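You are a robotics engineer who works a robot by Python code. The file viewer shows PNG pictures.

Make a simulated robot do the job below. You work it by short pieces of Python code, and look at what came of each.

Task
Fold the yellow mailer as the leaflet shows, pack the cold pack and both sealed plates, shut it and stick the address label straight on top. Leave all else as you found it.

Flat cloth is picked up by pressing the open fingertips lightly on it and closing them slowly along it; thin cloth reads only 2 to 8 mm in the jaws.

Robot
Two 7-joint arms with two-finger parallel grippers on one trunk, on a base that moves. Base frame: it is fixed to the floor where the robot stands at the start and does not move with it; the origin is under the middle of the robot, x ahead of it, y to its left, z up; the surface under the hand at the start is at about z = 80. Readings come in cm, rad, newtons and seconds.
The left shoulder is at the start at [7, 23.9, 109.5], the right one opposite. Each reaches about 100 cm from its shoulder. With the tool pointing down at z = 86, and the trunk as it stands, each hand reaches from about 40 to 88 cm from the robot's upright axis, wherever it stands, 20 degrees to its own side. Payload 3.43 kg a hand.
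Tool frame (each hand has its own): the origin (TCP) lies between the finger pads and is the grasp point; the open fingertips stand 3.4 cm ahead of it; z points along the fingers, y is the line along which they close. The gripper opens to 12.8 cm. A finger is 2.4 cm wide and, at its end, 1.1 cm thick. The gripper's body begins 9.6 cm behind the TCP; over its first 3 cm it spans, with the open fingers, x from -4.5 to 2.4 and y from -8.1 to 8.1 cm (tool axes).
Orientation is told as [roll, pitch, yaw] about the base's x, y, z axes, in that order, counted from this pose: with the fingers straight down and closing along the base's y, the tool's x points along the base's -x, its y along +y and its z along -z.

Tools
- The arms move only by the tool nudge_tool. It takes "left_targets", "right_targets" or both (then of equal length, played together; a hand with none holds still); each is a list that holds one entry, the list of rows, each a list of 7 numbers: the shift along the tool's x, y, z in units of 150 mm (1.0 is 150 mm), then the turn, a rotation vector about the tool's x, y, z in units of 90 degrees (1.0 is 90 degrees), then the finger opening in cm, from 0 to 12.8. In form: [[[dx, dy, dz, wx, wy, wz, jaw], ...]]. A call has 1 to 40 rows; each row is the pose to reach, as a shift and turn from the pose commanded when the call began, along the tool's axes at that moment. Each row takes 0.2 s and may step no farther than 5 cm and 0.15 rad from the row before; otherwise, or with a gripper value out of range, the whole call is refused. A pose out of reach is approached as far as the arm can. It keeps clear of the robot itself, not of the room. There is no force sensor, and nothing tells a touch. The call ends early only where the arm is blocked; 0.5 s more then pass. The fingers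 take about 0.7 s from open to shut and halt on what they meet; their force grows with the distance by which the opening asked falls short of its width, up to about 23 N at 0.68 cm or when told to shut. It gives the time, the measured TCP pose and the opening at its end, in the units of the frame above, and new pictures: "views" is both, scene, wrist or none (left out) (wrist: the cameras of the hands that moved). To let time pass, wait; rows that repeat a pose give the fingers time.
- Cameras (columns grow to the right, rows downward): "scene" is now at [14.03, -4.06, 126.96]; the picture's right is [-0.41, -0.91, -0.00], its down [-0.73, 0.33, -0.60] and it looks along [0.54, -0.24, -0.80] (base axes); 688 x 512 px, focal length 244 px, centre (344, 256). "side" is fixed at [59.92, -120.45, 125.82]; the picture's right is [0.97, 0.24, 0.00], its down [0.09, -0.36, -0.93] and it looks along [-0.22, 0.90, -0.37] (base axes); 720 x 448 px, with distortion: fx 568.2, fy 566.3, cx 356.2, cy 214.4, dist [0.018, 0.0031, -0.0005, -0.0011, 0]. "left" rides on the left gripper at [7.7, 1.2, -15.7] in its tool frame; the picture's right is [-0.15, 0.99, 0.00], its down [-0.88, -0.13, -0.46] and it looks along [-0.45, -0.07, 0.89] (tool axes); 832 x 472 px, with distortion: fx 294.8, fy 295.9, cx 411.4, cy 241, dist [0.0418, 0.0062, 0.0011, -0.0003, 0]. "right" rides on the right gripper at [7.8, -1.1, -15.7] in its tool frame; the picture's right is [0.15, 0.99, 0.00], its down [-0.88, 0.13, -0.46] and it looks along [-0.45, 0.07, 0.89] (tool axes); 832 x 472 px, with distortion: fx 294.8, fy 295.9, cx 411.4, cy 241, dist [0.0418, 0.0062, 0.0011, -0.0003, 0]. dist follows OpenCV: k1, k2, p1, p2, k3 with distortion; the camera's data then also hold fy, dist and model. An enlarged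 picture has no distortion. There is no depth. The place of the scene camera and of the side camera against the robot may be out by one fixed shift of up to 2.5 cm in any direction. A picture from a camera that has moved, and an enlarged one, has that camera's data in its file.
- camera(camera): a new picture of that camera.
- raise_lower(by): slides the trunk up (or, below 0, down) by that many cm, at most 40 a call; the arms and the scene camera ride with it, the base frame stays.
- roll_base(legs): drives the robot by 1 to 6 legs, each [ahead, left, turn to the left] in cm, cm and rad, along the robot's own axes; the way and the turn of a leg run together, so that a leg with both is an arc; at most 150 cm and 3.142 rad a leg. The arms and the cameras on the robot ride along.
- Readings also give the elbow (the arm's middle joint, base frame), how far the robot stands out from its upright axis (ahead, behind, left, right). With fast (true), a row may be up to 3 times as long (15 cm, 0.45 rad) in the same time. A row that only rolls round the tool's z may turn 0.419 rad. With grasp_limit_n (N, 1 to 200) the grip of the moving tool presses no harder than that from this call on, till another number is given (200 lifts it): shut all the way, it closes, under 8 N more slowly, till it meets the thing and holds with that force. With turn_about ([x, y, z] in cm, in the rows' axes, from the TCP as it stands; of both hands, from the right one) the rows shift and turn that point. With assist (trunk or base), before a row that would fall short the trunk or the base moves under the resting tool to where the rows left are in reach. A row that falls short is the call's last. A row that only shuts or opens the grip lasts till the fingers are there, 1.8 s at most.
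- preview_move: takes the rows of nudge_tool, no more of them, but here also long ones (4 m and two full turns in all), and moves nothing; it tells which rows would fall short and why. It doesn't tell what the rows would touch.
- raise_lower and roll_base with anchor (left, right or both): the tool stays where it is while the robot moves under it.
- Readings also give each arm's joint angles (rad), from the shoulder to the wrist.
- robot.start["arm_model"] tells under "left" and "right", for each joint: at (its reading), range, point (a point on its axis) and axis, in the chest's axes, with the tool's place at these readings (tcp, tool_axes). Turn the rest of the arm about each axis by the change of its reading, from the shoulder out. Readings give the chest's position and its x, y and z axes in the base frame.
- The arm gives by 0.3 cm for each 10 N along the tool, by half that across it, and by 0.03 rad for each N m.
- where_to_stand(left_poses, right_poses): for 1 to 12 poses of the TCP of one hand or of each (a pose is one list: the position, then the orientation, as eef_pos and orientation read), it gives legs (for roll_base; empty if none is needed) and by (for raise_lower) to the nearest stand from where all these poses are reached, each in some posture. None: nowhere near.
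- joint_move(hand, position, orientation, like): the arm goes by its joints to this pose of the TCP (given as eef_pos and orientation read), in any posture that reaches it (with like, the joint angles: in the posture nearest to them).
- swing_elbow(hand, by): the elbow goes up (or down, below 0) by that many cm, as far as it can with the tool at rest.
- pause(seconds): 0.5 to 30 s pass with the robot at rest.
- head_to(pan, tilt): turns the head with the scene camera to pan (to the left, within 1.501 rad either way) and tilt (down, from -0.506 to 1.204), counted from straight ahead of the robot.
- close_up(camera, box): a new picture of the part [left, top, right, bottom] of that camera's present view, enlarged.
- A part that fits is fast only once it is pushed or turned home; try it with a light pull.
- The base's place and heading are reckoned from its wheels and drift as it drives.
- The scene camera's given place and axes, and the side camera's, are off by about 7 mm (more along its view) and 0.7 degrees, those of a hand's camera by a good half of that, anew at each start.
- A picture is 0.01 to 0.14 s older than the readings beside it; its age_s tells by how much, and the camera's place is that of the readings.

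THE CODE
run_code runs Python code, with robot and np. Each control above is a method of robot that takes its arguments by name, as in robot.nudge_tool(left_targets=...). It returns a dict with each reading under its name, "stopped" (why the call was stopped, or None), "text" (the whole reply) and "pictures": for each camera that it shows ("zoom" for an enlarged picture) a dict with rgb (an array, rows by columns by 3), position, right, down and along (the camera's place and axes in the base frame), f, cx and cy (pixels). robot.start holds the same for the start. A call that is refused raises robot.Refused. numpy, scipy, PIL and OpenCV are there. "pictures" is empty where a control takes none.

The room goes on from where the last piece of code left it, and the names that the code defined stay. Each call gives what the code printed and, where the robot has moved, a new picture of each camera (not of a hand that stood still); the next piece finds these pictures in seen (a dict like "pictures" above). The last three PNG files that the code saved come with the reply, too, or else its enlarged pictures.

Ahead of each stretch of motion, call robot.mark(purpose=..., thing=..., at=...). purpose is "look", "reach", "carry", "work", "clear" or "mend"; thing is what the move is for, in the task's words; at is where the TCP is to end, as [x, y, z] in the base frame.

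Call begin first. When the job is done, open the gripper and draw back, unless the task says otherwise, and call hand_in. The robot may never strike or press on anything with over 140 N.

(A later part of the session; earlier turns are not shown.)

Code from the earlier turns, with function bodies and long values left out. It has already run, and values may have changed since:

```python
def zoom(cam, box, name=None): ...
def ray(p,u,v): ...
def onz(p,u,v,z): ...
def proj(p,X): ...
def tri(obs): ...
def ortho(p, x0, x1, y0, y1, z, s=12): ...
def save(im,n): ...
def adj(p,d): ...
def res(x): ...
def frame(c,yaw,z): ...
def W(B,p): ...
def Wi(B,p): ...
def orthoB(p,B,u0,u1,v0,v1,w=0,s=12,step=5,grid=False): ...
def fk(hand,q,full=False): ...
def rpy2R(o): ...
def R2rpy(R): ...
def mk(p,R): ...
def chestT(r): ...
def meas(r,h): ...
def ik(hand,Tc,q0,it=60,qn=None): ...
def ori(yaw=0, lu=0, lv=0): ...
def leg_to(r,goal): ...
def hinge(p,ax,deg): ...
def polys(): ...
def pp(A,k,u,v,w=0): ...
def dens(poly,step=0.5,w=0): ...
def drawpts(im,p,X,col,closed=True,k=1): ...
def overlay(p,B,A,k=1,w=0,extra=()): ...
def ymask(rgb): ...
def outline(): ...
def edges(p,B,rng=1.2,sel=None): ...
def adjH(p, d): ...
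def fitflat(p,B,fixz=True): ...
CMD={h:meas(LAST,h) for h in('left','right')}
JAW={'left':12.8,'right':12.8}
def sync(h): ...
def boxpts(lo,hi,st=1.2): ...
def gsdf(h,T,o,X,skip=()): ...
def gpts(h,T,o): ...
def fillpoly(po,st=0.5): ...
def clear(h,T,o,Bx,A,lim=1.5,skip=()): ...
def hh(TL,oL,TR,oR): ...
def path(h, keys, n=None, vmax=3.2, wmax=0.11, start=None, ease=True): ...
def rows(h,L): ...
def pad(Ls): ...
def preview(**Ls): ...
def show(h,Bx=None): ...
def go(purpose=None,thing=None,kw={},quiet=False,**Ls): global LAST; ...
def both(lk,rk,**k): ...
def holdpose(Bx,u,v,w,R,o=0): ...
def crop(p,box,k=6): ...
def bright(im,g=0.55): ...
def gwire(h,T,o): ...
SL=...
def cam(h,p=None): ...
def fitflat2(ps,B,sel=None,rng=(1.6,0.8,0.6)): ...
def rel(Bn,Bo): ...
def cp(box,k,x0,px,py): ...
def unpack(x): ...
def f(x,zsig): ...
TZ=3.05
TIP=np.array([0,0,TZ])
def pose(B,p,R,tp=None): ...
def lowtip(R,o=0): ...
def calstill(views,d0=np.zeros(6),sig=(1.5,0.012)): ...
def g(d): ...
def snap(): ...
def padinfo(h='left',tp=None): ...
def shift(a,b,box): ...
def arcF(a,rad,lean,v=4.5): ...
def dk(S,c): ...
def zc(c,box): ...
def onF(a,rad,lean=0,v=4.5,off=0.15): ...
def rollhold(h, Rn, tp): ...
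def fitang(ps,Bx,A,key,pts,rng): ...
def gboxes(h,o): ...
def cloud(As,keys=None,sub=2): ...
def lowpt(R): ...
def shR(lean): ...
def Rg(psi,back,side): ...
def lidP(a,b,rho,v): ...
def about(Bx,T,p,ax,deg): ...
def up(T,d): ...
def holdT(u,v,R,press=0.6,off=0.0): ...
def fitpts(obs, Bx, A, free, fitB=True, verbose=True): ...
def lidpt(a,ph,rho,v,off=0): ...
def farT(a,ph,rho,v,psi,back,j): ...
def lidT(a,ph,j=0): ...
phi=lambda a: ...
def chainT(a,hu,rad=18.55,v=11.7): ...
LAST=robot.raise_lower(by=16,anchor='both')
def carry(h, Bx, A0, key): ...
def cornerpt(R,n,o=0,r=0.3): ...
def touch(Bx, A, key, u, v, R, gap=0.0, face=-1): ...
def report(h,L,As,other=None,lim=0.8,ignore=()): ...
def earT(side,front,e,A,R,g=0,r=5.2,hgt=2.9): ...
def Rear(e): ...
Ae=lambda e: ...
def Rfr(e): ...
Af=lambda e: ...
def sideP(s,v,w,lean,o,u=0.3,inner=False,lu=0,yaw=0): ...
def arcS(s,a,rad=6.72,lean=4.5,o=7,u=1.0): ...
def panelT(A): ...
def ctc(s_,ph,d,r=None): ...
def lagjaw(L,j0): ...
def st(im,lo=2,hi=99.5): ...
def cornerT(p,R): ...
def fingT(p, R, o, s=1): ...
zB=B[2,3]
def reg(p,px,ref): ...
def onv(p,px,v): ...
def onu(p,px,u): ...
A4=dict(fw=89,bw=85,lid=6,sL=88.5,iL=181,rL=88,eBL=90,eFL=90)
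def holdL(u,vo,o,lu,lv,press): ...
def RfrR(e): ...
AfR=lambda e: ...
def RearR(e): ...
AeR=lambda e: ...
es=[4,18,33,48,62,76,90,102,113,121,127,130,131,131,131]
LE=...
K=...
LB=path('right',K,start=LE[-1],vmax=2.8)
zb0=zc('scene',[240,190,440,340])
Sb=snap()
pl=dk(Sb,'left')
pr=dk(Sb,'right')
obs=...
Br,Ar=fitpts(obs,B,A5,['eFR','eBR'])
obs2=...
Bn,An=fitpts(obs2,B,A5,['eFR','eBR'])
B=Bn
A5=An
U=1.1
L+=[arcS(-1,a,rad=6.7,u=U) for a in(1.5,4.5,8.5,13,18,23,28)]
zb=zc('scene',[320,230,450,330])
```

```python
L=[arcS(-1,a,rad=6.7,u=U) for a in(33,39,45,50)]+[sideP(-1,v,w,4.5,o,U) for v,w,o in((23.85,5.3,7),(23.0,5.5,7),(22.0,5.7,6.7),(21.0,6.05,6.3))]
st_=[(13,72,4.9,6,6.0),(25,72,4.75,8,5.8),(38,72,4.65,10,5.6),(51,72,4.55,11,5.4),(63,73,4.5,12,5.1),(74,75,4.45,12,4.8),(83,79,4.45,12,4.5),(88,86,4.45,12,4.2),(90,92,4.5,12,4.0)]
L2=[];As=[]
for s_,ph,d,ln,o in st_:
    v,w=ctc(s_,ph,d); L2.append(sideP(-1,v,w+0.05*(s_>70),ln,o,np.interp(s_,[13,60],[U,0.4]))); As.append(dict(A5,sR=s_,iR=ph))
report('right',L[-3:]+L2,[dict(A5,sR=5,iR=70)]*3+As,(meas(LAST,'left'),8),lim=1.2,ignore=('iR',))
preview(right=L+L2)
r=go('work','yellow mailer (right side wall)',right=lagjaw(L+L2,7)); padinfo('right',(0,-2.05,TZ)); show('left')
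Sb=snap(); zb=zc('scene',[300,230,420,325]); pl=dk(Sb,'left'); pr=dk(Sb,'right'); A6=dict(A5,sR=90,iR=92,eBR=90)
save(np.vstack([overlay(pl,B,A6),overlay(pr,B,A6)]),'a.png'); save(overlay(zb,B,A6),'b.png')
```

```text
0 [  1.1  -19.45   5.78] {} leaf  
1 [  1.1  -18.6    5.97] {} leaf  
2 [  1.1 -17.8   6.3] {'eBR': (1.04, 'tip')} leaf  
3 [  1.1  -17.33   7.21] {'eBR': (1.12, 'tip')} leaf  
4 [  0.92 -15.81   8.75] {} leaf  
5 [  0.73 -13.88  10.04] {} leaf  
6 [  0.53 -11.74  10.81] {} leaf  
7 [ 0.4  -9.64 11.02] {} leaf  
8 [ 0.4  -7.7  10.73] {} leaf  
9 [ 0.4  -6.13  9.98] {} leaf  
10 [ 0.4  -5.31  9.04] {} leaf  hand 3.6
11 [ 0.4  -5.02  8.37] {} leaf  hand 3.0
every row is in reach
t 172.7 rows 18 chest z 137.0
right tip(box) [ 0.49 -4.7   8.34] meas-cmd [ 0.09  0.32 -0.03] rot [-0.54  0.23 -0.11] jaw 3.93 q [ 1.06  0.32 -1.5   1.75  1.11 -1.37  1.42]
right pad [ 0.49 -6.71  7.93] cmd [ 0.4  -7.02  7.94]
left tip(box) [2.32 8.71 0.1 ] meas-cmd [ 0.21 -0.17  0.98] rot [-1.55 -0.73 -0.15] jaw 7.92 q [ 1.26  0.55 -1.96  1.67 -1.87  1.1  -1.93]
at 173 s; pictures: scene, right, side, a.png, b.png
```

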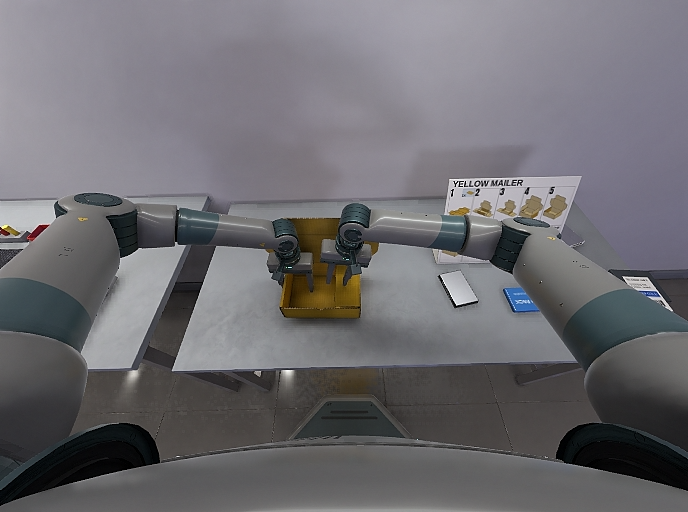

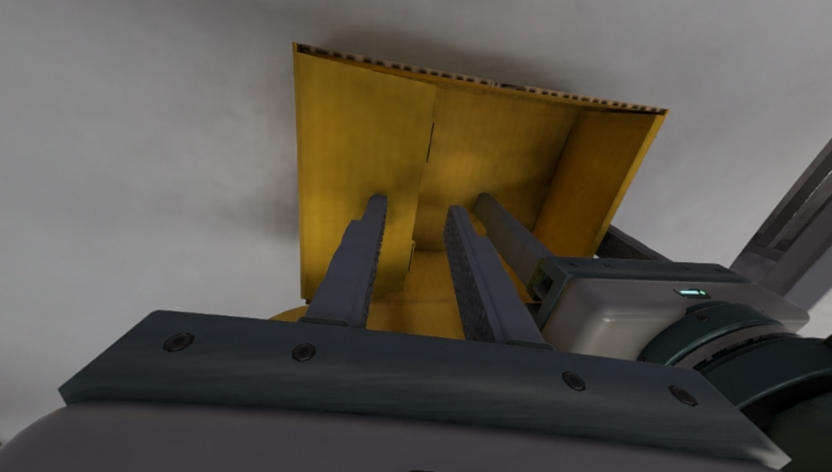

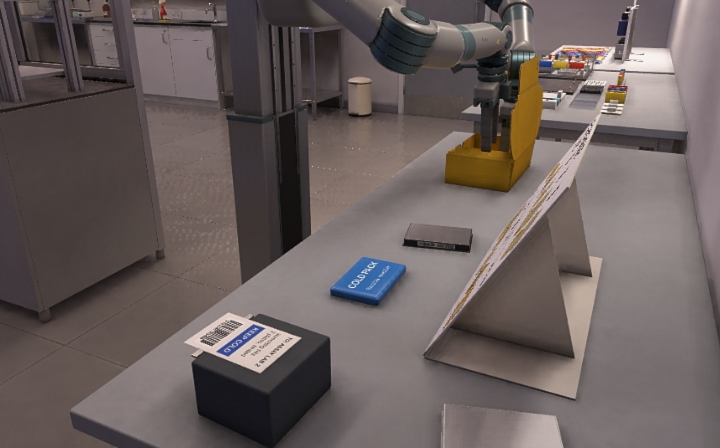

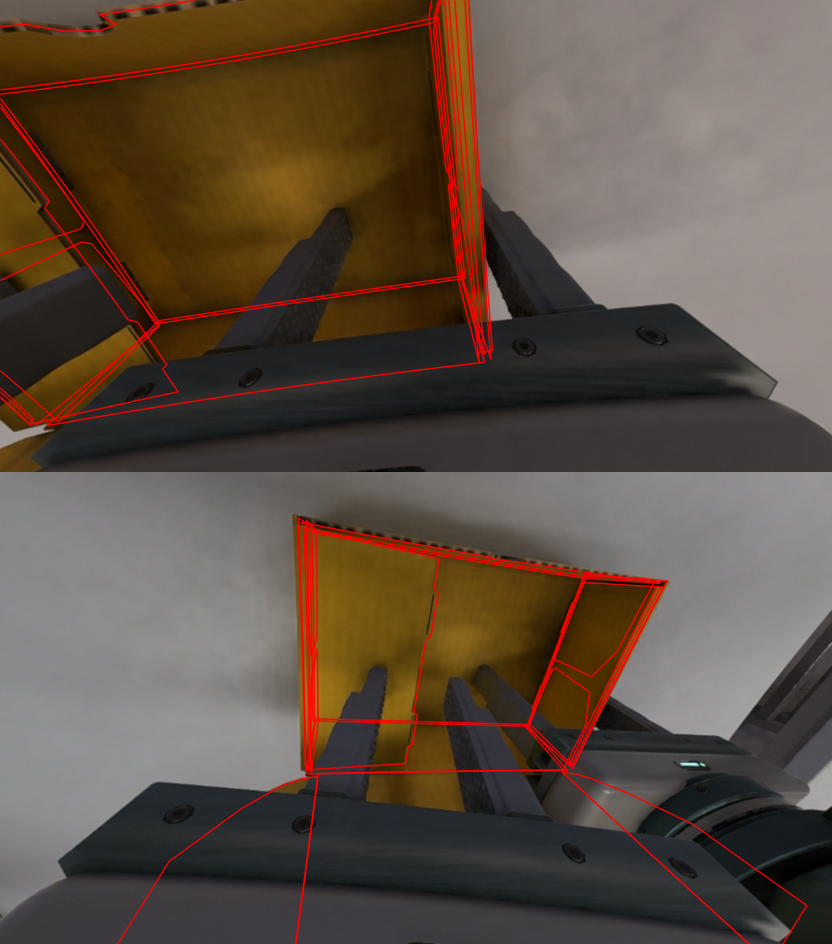

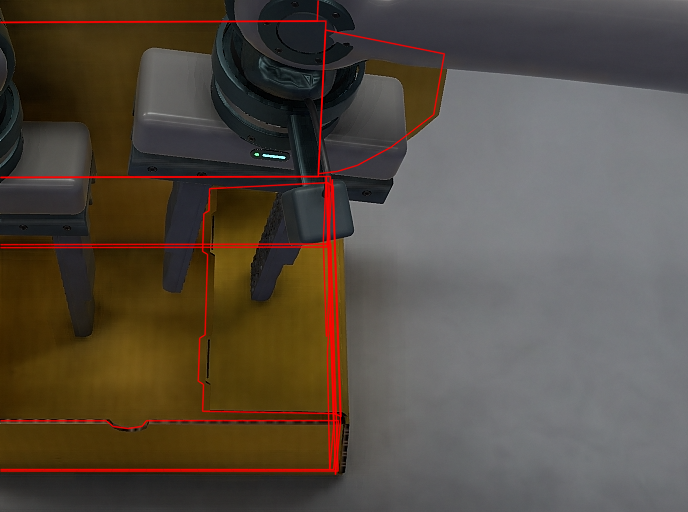

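```python
sync('right'); U=0.5
H1=[sideP(-1,v,w,ln,o,U) for v,w,ln,o in((6.7,7.92,8,2.7),(6.68,7.92,3,1.3),(6.68,7.92,-2,0.0))]
H2=[sideP(-1,6.56,w,ln,o,U,inner=True) for w,ln,o in((7.95,-5,1.3),(7.98,-6.5,3.0),(7.98,-6.5,4.7),(7.98,-6.5,6.0),(7.85,-5,6.8))]
H3=[];As=[]
for ph,d,ln,vo in((97,4.98,-0.5,13.4),(107,5.05,3.5,13.1),(119,5.2,5,12.8),(132,5.35,3.5,12.7),(145,5.5,0.5,12.7),(156,5.65,-2.5,12.85)):
    v,w=ctc(90,ph,d); o=(vo-v)/np.cos(np.radians(ln))-0.12; H3.append(sideP(-1,v,w,ln,o,U,inner=True)); As.append(dict(A6,iR=ph)); print(ph,round(v,2),round(w,2),round(o,2))
report('right',H1+H2+H3,[A6]*8+As,(meas(LAST,'left'),8),lim=0.6,ignore=('eBR','eFR','iR'))
r=go('work','yellow mailer (right inner wall)',right=lagjaw(H1+H2+H3,JAW['right'])); show('left')
Sb=snap(); zb=zc('scene',[300,230,420,325]); pl=dk(Sb,'left'); pr=dk(Sb,'right'); A7=dict(A6,sR=89,iR=157)
zl=zc('left',[0,60,240,400])
save(overlay(zl,B,A7),'a.png'); save(overlay(zb,B,A7),'b.png')
```

```text
97 6.55 7.42 6.73
107 6.61 6.5 6.38
119 6.83 5.39 5.88
132 7.34 4.25 5.25
145 8.11 3.24 4.47
156 8.94 2.5 3.79
0 [ 0.5  -5.3   8.12] {} leaf  hand 2.2
1 [ 0.5  -5.97  7.96] {} leaf  hand 1.4
2 [ 0.5  -6.62  7.92] {} leaf  hand 0.8
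3 [ 0.5  -7.27  8.01] {} leaf  hand 0.7
4 [ 0.5  -8.11  8.16] {} leaf  hand 1.2
5 [ 0.5  -8.95  8.25] {'rR': (0.5, 'tip')} leaf  hand 2.1
6 [ 0.5  -9.6   8.33] {} leaf  hand 2.7
7 [  0.5  -10.01   8.15] {} leaf  hand 3.5
8 [ 0.5  -9.98  7.45] {} leaf  
9 [ 0.5  -9.85  6.3 ] {} leaf  
10 [ 0.5  -9.81  5.13] {} leaf  
11 [  0.5  -10.02   4.09] {'sR': (0.52, 'tip')} leaf  
12 [  0.5  -10.41   3.22] {'sR': (0.52, 'tip'), 'rR': (0.56, 'fin')} leaf  
13 [  0.5  -10.9    2.59] {'sR': (0.46, 'fin'), 'rR': (0.46, 'fin')} leaf  
t 176.5 rows 15 chest z 137.05
right tip(box) [  0.6  -10.88   2.51] meas-cmd [ 0.1   0.02 -0.08] rot [0.27 0.   0.01] jaw 3.83 q [ 1.05  0.3  -1.61  1.66  1.04 -1.47  1.41]
left tip(box) [2.31 8.7  0.1 ] meas-cmd [ 0.2  -0.18  0.98] rot [-1.72 -0.56 -0.13] jaw 7.92 q [ 1.26  0.55 -1.96  1.67 -1.88  1.1  -1.93]
at 176 s; pictures: scene, right, side, a.png, b.png
```

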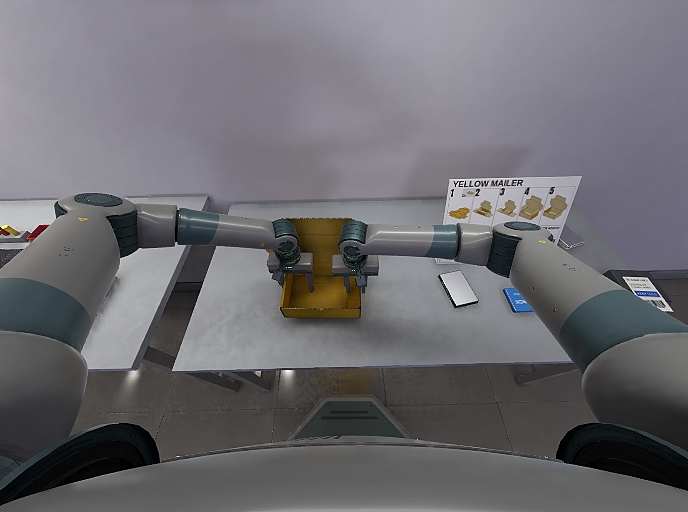

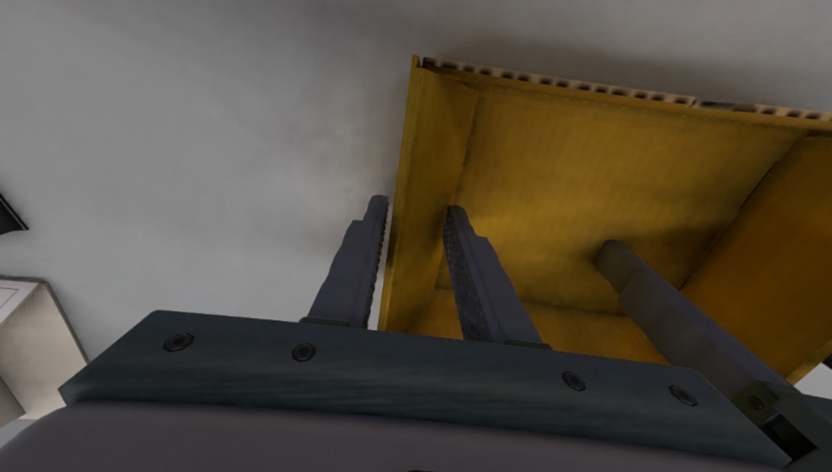

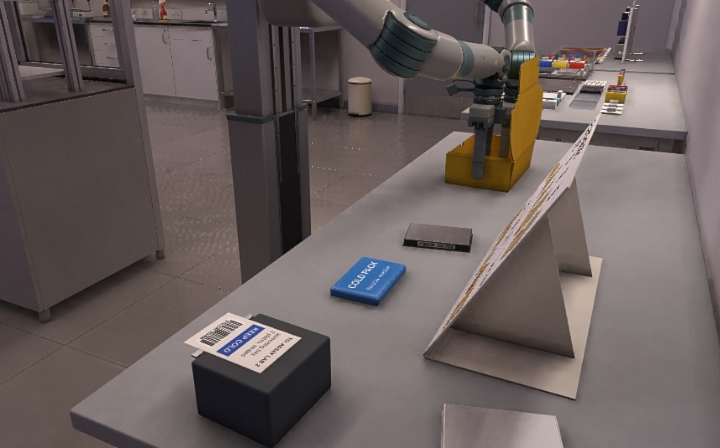

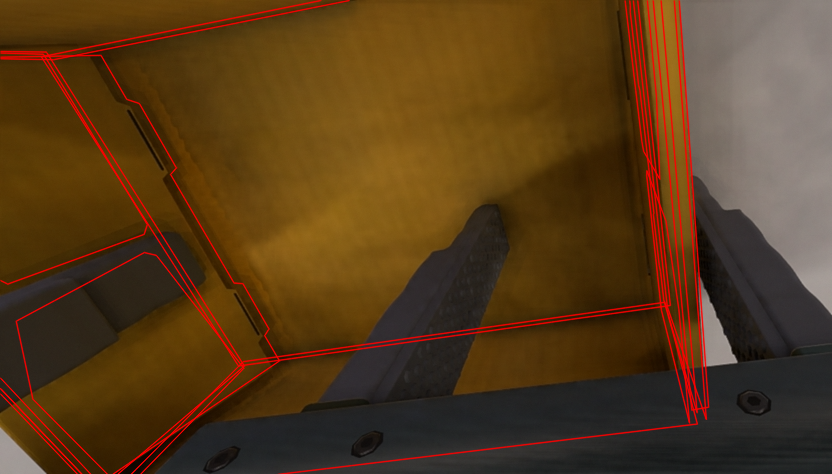

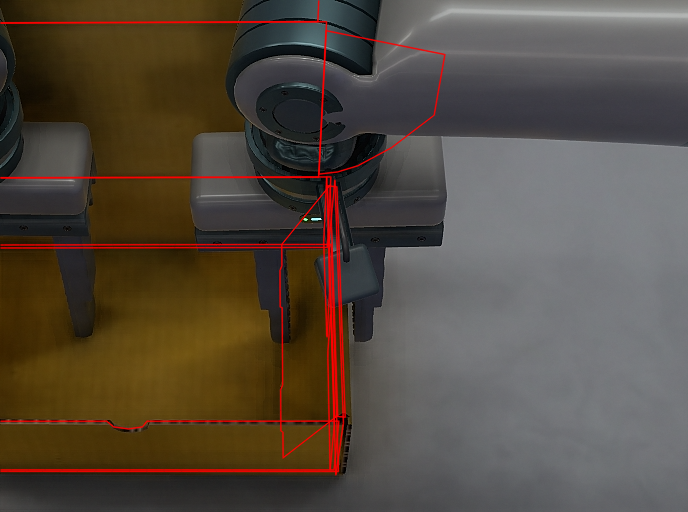

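```python
H4=[]
for v,w,ln in((9.55,2.12,-3.5),(10.1,1.85,-4),(10.55,1.62,-4),(10.88,1.42,-4),(11.1,1.25,-4),(11.22,1.12,-4)):
    vo=12.48+(7.5-w)*np.tan(np.radians(-ln)); H4.append(sideP(-1,v,w,ln,(vo-v)/np.cos(np.radians(ln))-0.12,U,inner=True))
print([round(o,2) for T,o in H4])
r=go('work','yellow mailer (right tabs into the slots)',right=lagjaw(H4,JAW['right'])); padinfo('right',(0,LAST['right_opening']/2+0.06,TZ))
a1=zc('left',[5,120,105,200]); a2=zc('scene',[338,295,374,325]); a3=zc('right',[380,30,480,130])
save(st(a1['rgb']),'a.png'); save(st(a2['rgb']),'b.png'); save(st(a3['rgb']),'c.png')
```

```text
[np.float64(3.15), np.float64(2.66), np.float64(2.23), np.float64(1.91), np.float64(1.7), np.float64(1.59)]
t 178.7 rows 7 chest z 137.1
right tip(box) [  0.65 -12.14   1.15] meas-cmd [ 0.15 -0.07 -0.03] rot [ 0.73 -0.06  0.06] jaw 1.68 q [ 1.04  0.31 -1.64  1.64  1.03 -1.45  1.4 ]
right pad [  0.65 -11.24   1.1 ] cmd [  0.5  -11.18   1.12]
at 179 s; pictures: scene, right, side, a.png, b.png, c.png
```

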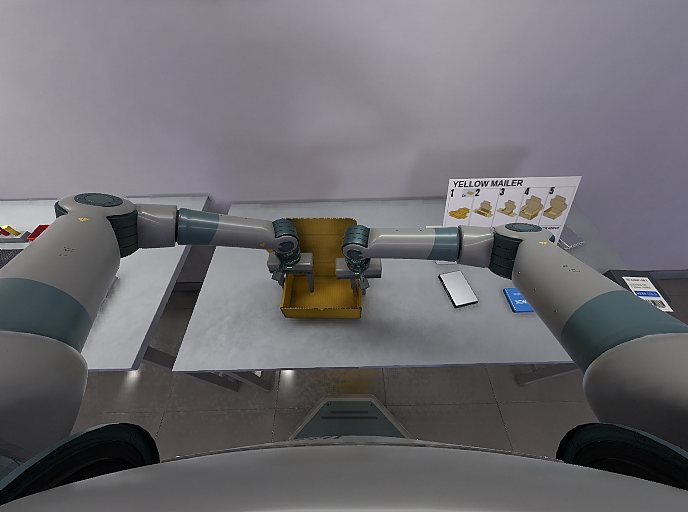

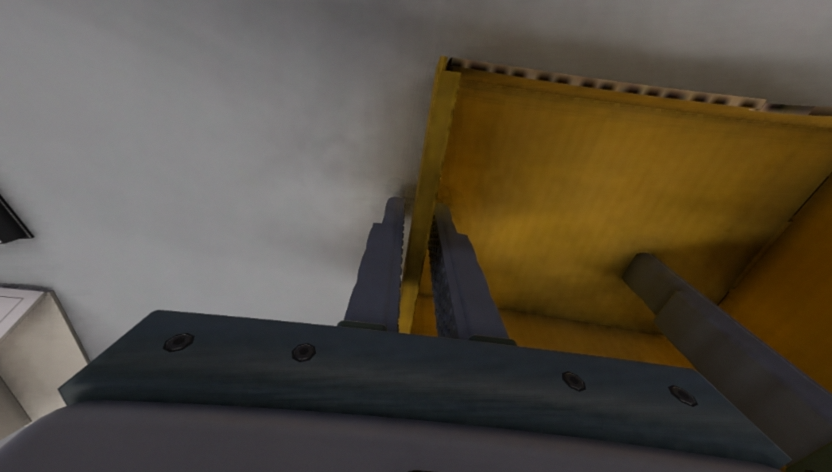

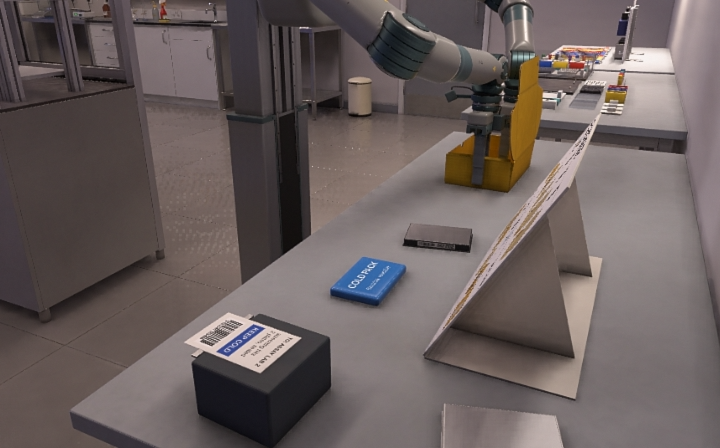

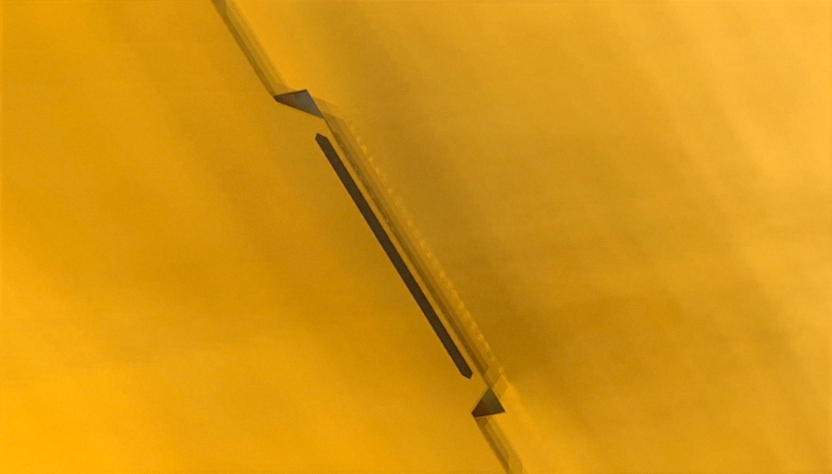

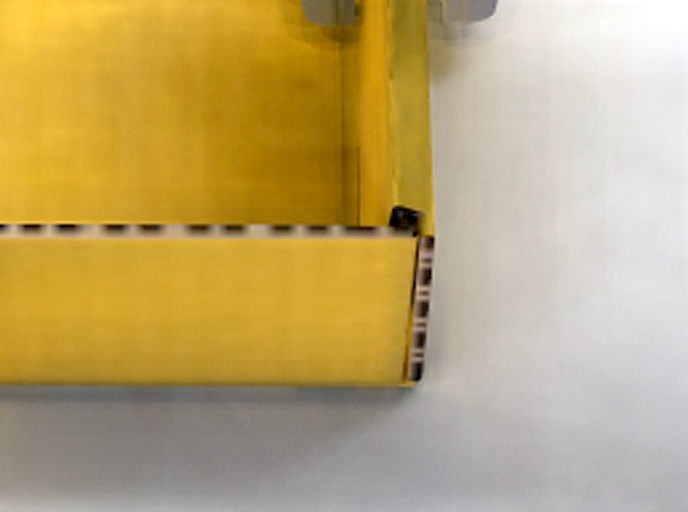

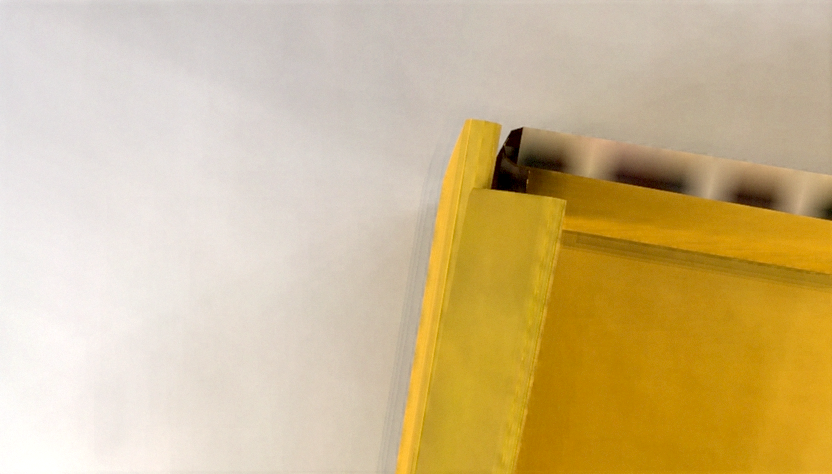

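```python
b1=zc('left',[100,250,170,310]); b2=zc('right',[760,165,832,235]); b3=zc('scene',[270,288,306,320]); b4=zc('left',[405,50,465,150])
save(np.vstack([st(b1['rgb']),st(b2['rgb'])]),'a.png'); save(np.hstack([st(b3['rgb']),st(a2['rgb'])]),'b.png'); save(st(b4['rgb']),'c.png')
c=onz(a1,505,412,zB); print(Wi(B,c),Wi(B,a1['position']),a1['f'])
for n,px in(('root',(472,414)),('bead',(469,377)),('bead2',(319,135)),('root2',(274,97))):
    print(n,[np.round(onv(a1,px,Wi(B,c)[1]-dv),2) for dv in(0.0,0.05,0.1)])
```

```text
[ -2.4  -11.44   0.  ] [-3.96 10.03 18.83] 1825.7
root [array([ -2.46, -11.44,   0.31]), array([ -2.46, -11.49,   0.27]), array([ -2.46, -11.54,   0.22])]
bead [array([ -2.81, -11.44,   0.13]), array([ -2.81, -11.49,   0.08]), array([ -2.81, -11.54,   0.04])]
bead2 [array([ -5.27, -11.44,   0.11]), array([ -5.27, -11.49,   0.07]), array([ -5.27, -11.54,   0.03])]
root2 [array([ -5.65, -11.44,   0.29]), array([ -5.65, -11.49,   0.25]), array([ -5.66, -11.54,   0.2 ])]
at 179 s; pictures: a.png, b.png, c.png
```

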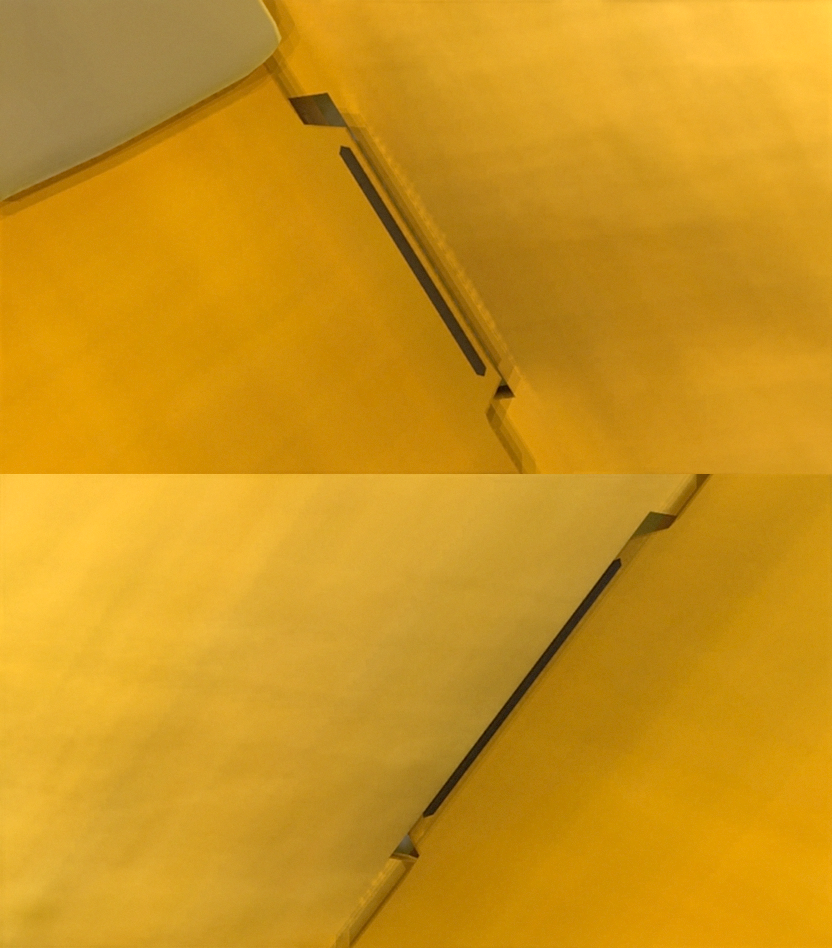

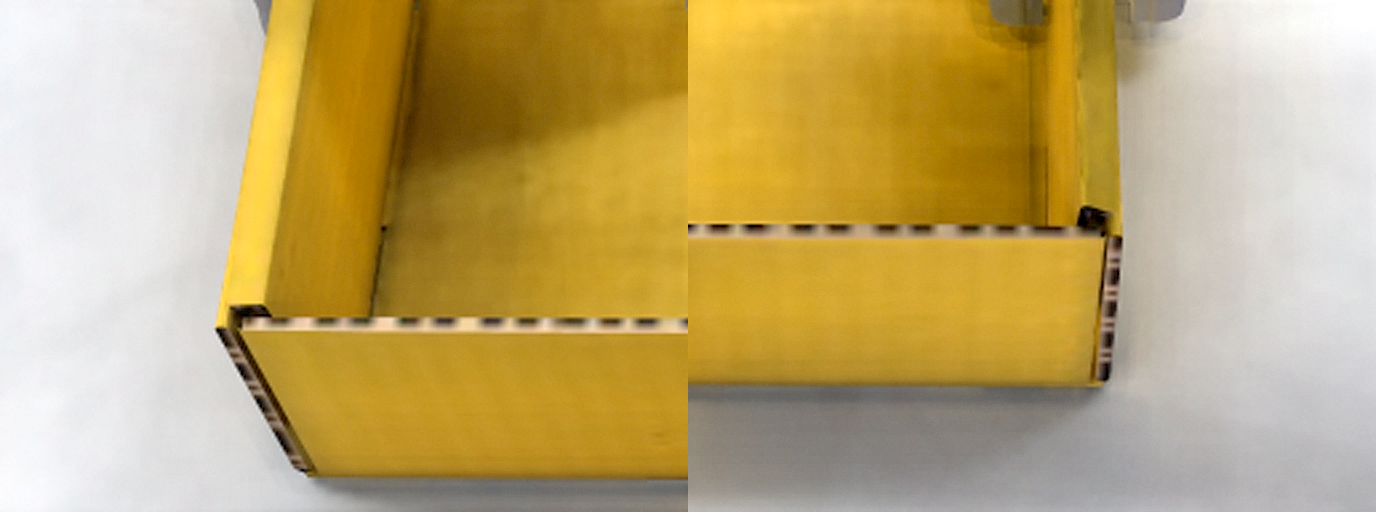

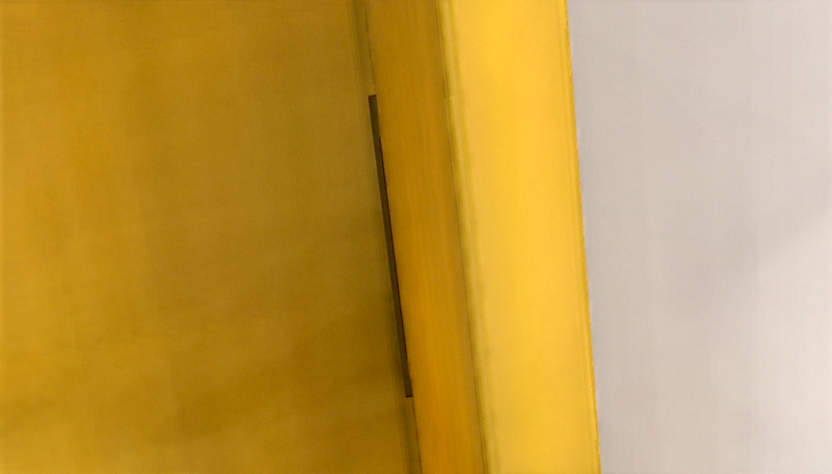

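```python
H5=[]
for v,w,ln in((11.38,1.0,-4),(11.52,0.88,-4)):
    vo=12.5+(7.5-w)*np.tan(np.radians(-ln)); H5.append(sideP(-1,v,w,ln,(vo-v)/np.cos(np.radians(ln))-0.12,U,inner=True))
H5=[(H5[0][0],1.28),(H5[1][0],1.28)]
r=go('work','yellow mailer (right tabs into the slots)',right=H5); padinfo('right',(0,LAST['right_opening']/2+0.06,TZ))
a1b=zc('left',[5,120,105,200]); a2b=zc('scene',[338,295,374,325]); a3b=zc('right',[380,30,480,130])
save(np.vstack([st(a1['rgb']),st(a1b['rgb'])]),'a.png'); save(np.hstack([st(a2['rgb']),st(a2b['rgb'])]),'b.png'); save(np.vstack([st(a3['rgb']),st(a3b['rgb'])]),'c.png')
```

```text
t 179.5 rows 2 chest z 137.11
right tip(box) [  0.65 -12.1    1.02] meas-cmd [0.15 0.14 0.09] rot [ 0.56 -0.06  0.01] jaw 1.36 q [ 1.04  0.31 -1.64  1.64  1.03 -1.45  1.4 ]
right pad [  0.65 -11.36   0.98] cmd [  0.5  -11.5    0.88]
at 180 s; pictures: scene, right, side, a.png, b.png, c.png
```

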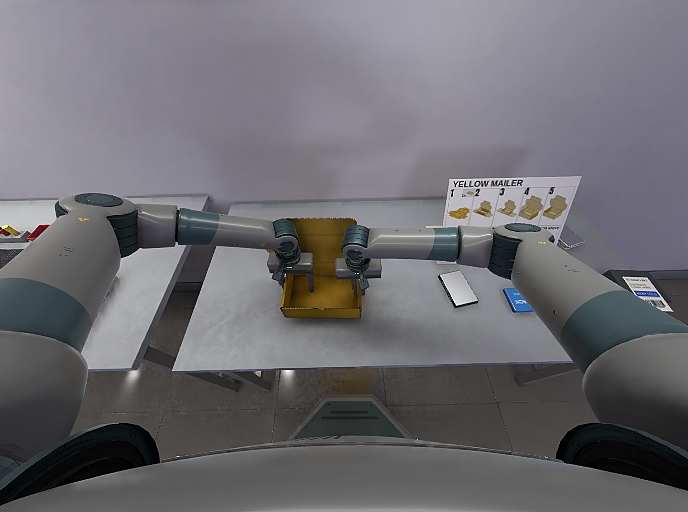

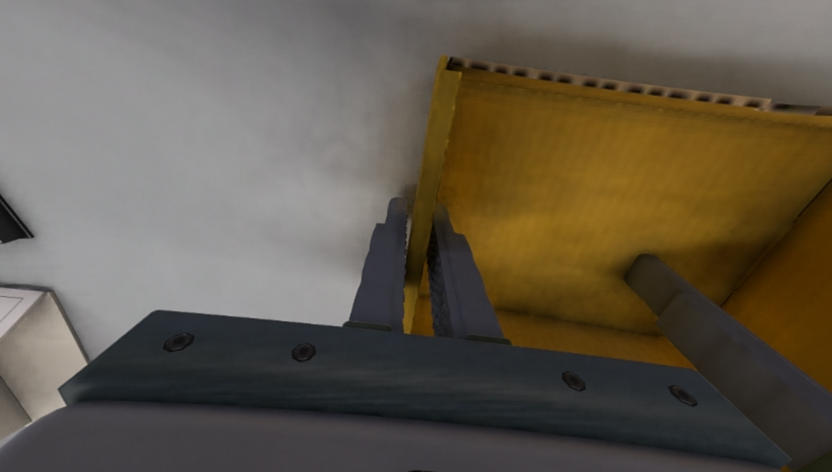

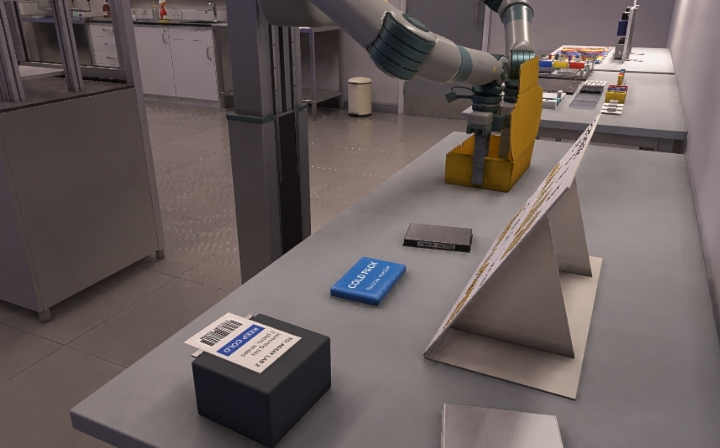

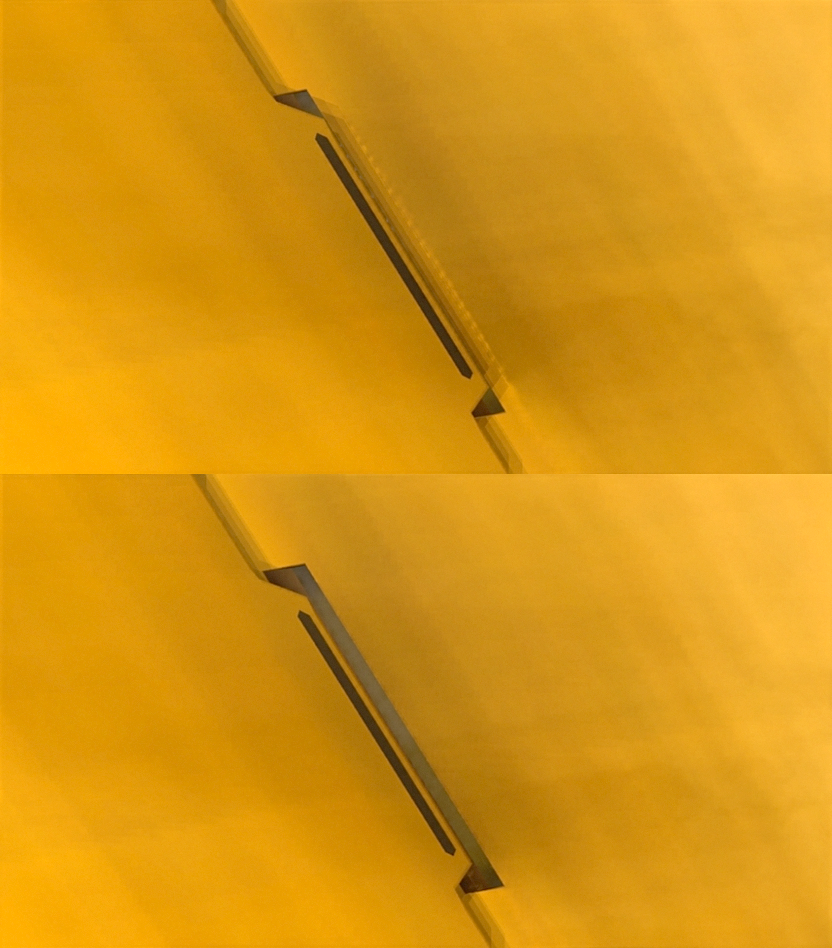

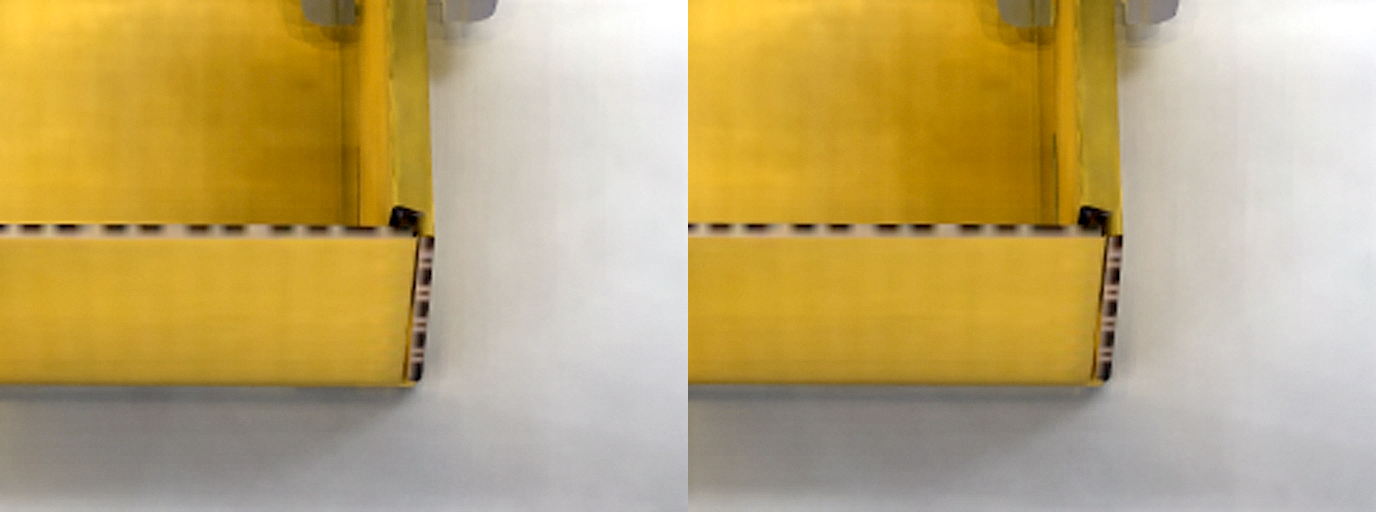

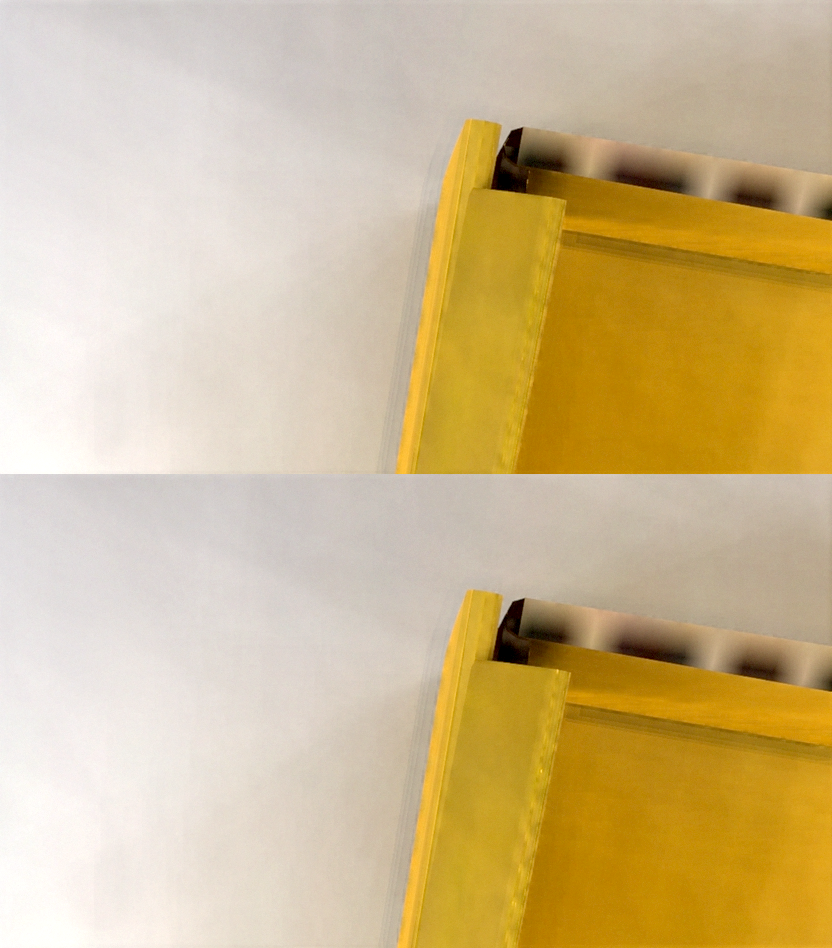

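```python
TR=meas(LAST,'right'); A8=dict(A5,sR=89,iR=181,rR=62,eBR=90,eFR=90,bw=85,lid=8)
TR2=pose(B,[1.6,-12.1,1.2],ori(0,5.0,4))
for nm,Tr in(('now',TR),('leaned',TR2)):
  for o in(9,11):
    for lu,lv in((-11,28),(-16,28),(-20,26),(-16,33)):
        T=fingT([-5.4,-11.6,7.7],ori(0,lu,lv),o,-1); c=clear('left',T,o,B,A8,1.6)
        for k in('eFR','sR','rR','iR'): c.pop(k,None)
        print(nm,o,lu,lv,hh(T,o,Tr,1.4),c)
for l in(6,10,14,18,22): print(l,{k:v for k,v in clear('right',TR,1.4,B,dict(A8,lid=l),1).items() if k in('lid','tuck','dR')},{k:v for k,v in clear('right',TR2,1.4,B,dict(A8,lid=l),1).items() if k in('lid','tuck','dR')})
```

```text
now 9 -11 28 (-0.52, 'body') {'fw': (1.5, 'fin')}
now 9 -16 28 (-0.29, 'body') {'fw': (1.28, 'fin')}
now 9 -20 26 (0.56, 'body') {'fw': (1.21, 'fin')}
now 9 -16 33 (0.49, 'body') {'fw': (1.12, 'fin')}
now 11 -11 28 (0.02, 'body') {'fw': (1.37, 'fin')}
now 11 -16 28 (-0.06, 'body') {'fw': (1.11, 'fin')}
now 11 -20 26 (0.56, 'body') {'fw': (0.99, 'fin')}
now 11 -16 33 (0.87, 'body') {'base': (1.09, 'tip'), 'fw': (0.95, 'fin')}
leaned 9 -11 28 (1.43, 'body') {'fw': (1.5, 'fin')}
leaned 9 -16 28 (2.1, 'body') {'fw': (1.28, 'fin')}
leaned 9 -20 26 (1.67, 'body') {'fw': (1.21, 'fin')}
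leaned 9 -16 33 (2.38, 'body') {'fw': (1.12, 'fin')}
leaned 11 -11 28 (1.43, 'body') {'fw': (1.37, 'fin')}
leaned 11 -16 28 (2.38, 'fin') {'fw': (1.11, 'fin')}
leaned 11 -20 26 (1.98, 'fin') {'fw': (0.99, 'fin')}
leaned 11 -16 33 (2.54, 'body') {'base': (1.09, 'tip'), 'fw': (0.95, 'fin')}
6 {} {'lid': (0.29, 'wrist'), 'tuck': (-0.43, 'wrist'), 'dR': (0.31, 'body2')}
10 {} {'lid': (-0.77, 'wrist'), 'tuck': (-1.98, 'wrist'), 'dR': (-0.63, 'wrist')}
14 {'tuck': (-0.05, 'wrist')} {'lid': (-1.82, 'wrist'), 'tuck': (-3.41, 'wrist'), 'dR': (-1.37, 'body2')}
18 {'lid': (-0.03, 'wrist'), 'tuck': (-1.59, 'wrist'), 'dR': (0.05, 'body2')} {'lid': (-1.99, 'body2'), 'tuck': (-4.37, 'wrist'), 'dR': (-2.08, 'body2')}
22 {'lid': (-1.07, 'wrist'), 'tuck': (-2.98, 'wrist'), 'dR': (-0.8, 'body2')} {'lid': (-2.33, 'body2'), 'tuck': (-3.91, 'wrist'), 'dR': (-2.35, 'body2')}
at 180 s; pictures: none, as the robot has not moved
```

```python
def holdR(vin,o,w=1.2,u=1.5,lu=5.0): return sideP(-1,vin,w,-4,o,u,inner=True,lu=lu)
Ra=[(CMD['right'],1.8)]+path('right',[holdR(11.18,1.8)],n=3,start=(CMD['right'],1.8))+[holdR(11.33,1.48),holdR(11.33,1.48)]
RqL=ori(0,-14,28)
sync_off=None
K=[(up(CMD['left'],5),8),(up(pose(B,[1.2,8.6,0],ori(0,0,1)),9.6),8.3),(pose(B,[-3.2,0.5,9.6],ori(0,-11,17)),8.8),(fingT([-5.2,-10.6,9.5],RqL,9,-1),9),(fingT([-5.3,-11.6,8.9],RqL,9,-1),9)]
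La=[(CMD['left'],8)]*4+path('left',K,vmax=3.2)
Ls=pad(dict(left=La,right=Ra))
for (TR_,oR),(TL_,oL) in zip(Ls['right'],Ls['left']):
    print(Wi(B,W(TL_,TIP)),round(oL,1),{k:v for k,v in clear('left',TL_,oL,B,A8,0.8).items() if k not in('lid','tuck','dL')},hh(TL_,oL,TR_,oR))
preview(**Ls)
```

```text
[ 2.11  8.88 -0.88] 8 {'base': (-0.49, 'tip'), 'sL': (0.25, 'fin'), 'rL': (0.25, 'fin')} (4.73, 'body2')
[ 2.11  8.88 -0.88] 8 {'base': (-0.49, 'tip'), 'sL': (0.25, 'fin'), 'rL': (0.25, 'fin')} (4.69, 'body2')
[ 2.11  8.88 -0.88] 8 {'base': (-0.49, 'tip'), 'sL': (0.25, 'fin'), 'rL': (0.25, 'fin')} (4.65, 'body2')
[ 2.11  8.88 -0.88] 8 {'base': (-0.49, 'tip'), 'sL': (0.25, 'fin'), 'rL': (0.25, 'fin')} (4.62, 'body2')
[2.11 8.88 0.96] 8.0 {'base': (0.73, 'tip'), 'sL': (0.31, 'fin'), 'rL': (0.32, 'fin')} (4.5, 'body2')
[2.11 8.88 3.25] 8.0 {'sL': (0.4, 'fin'), 'rL': (0.4, 'fin')} (4.58, 'body2')
[1.99 8.84 6.27] 8.1 {'sL': (0.54, 'tip'), 'rL': (0.54, 'tip')} (5.0, 'body2')
[1.41 8.67 9.36] 8.3 {} (5.65, 'body')
[0.39 7.77 9.6 ] 8.4 {} (5.85, 'body')
[-1.29  5.01  9.6 ] 8.6 {} (3.94, 'fin')
[-2.8   1.73  9.6 ] 8.7 {} (2.57, 'fin')
[-3.5  -0.98  9.44] 8.8 {} (3.08, 'tip')
[-3.78 -3.58  8.68] 8.9 {} (2.08, 'body')
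[-3.94 -5.78  7.77] 9.0 {} (1.69, 'body')
[-4.1  -7.37  6.9 ] 9.0 {} (1.69, 'body')
every row is in reach
at 180 s; pictures: scene, side
```

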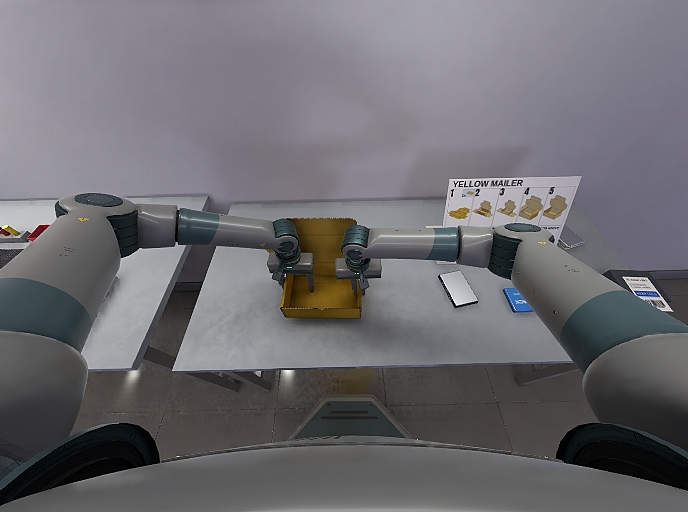

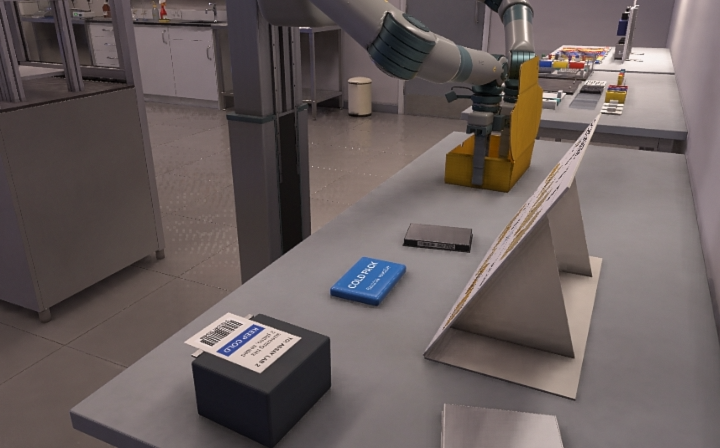

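```python
K=[(pose(B,[1.9,9.15,4.2],ori(0,2.5,-1)),8),(pose(B,[1.0,8.8,9.6],ori(0,0,1)),8.3)]+K[2:]
La=[(CMD['left'],8)]*4+path('left',K,vmax=3.2)
r=go('reach','yellow mailer (right tabs into the slots)',left=La,right=Ra); padinfo('right',(0,LAST['right_opening']/2+0.06,TZ))
Sb=snap(); zb=zc('scene',[300,255,380,325]); pl=dk(Sb,'left')
save(overlay(pl,B,A8),'a.png'); save(bright(zb['rgb']),'b.png')
```

```text
t 184.1 rows 15 chest z 137.17
left tip(box) [-4.12 -7.37  7.03] meas-cmd [-0.01  0.01  0.13] rot [ 0.05 -0.24 -0.17] jaw 9.0 q [ 1.09  0.62 -1.8   2.1  -2.48  0.9  -1.42]
right tip(box) [  1.6  -12.29   1.06] meas-cmd [ 0.1  -0.16 -0.2 ] rot [0.5  0.05 0.25] jaw 1.53 q [ 1.05  0.29 -1.61  1.54  1.14 -1.46  1.3 ]
right pad [  1.59 -11.47   1.01] cmd [  1.5  -11.31   1.2 ]
at 184 s; pictures: scene, right, left, side, a.png, b.png
```

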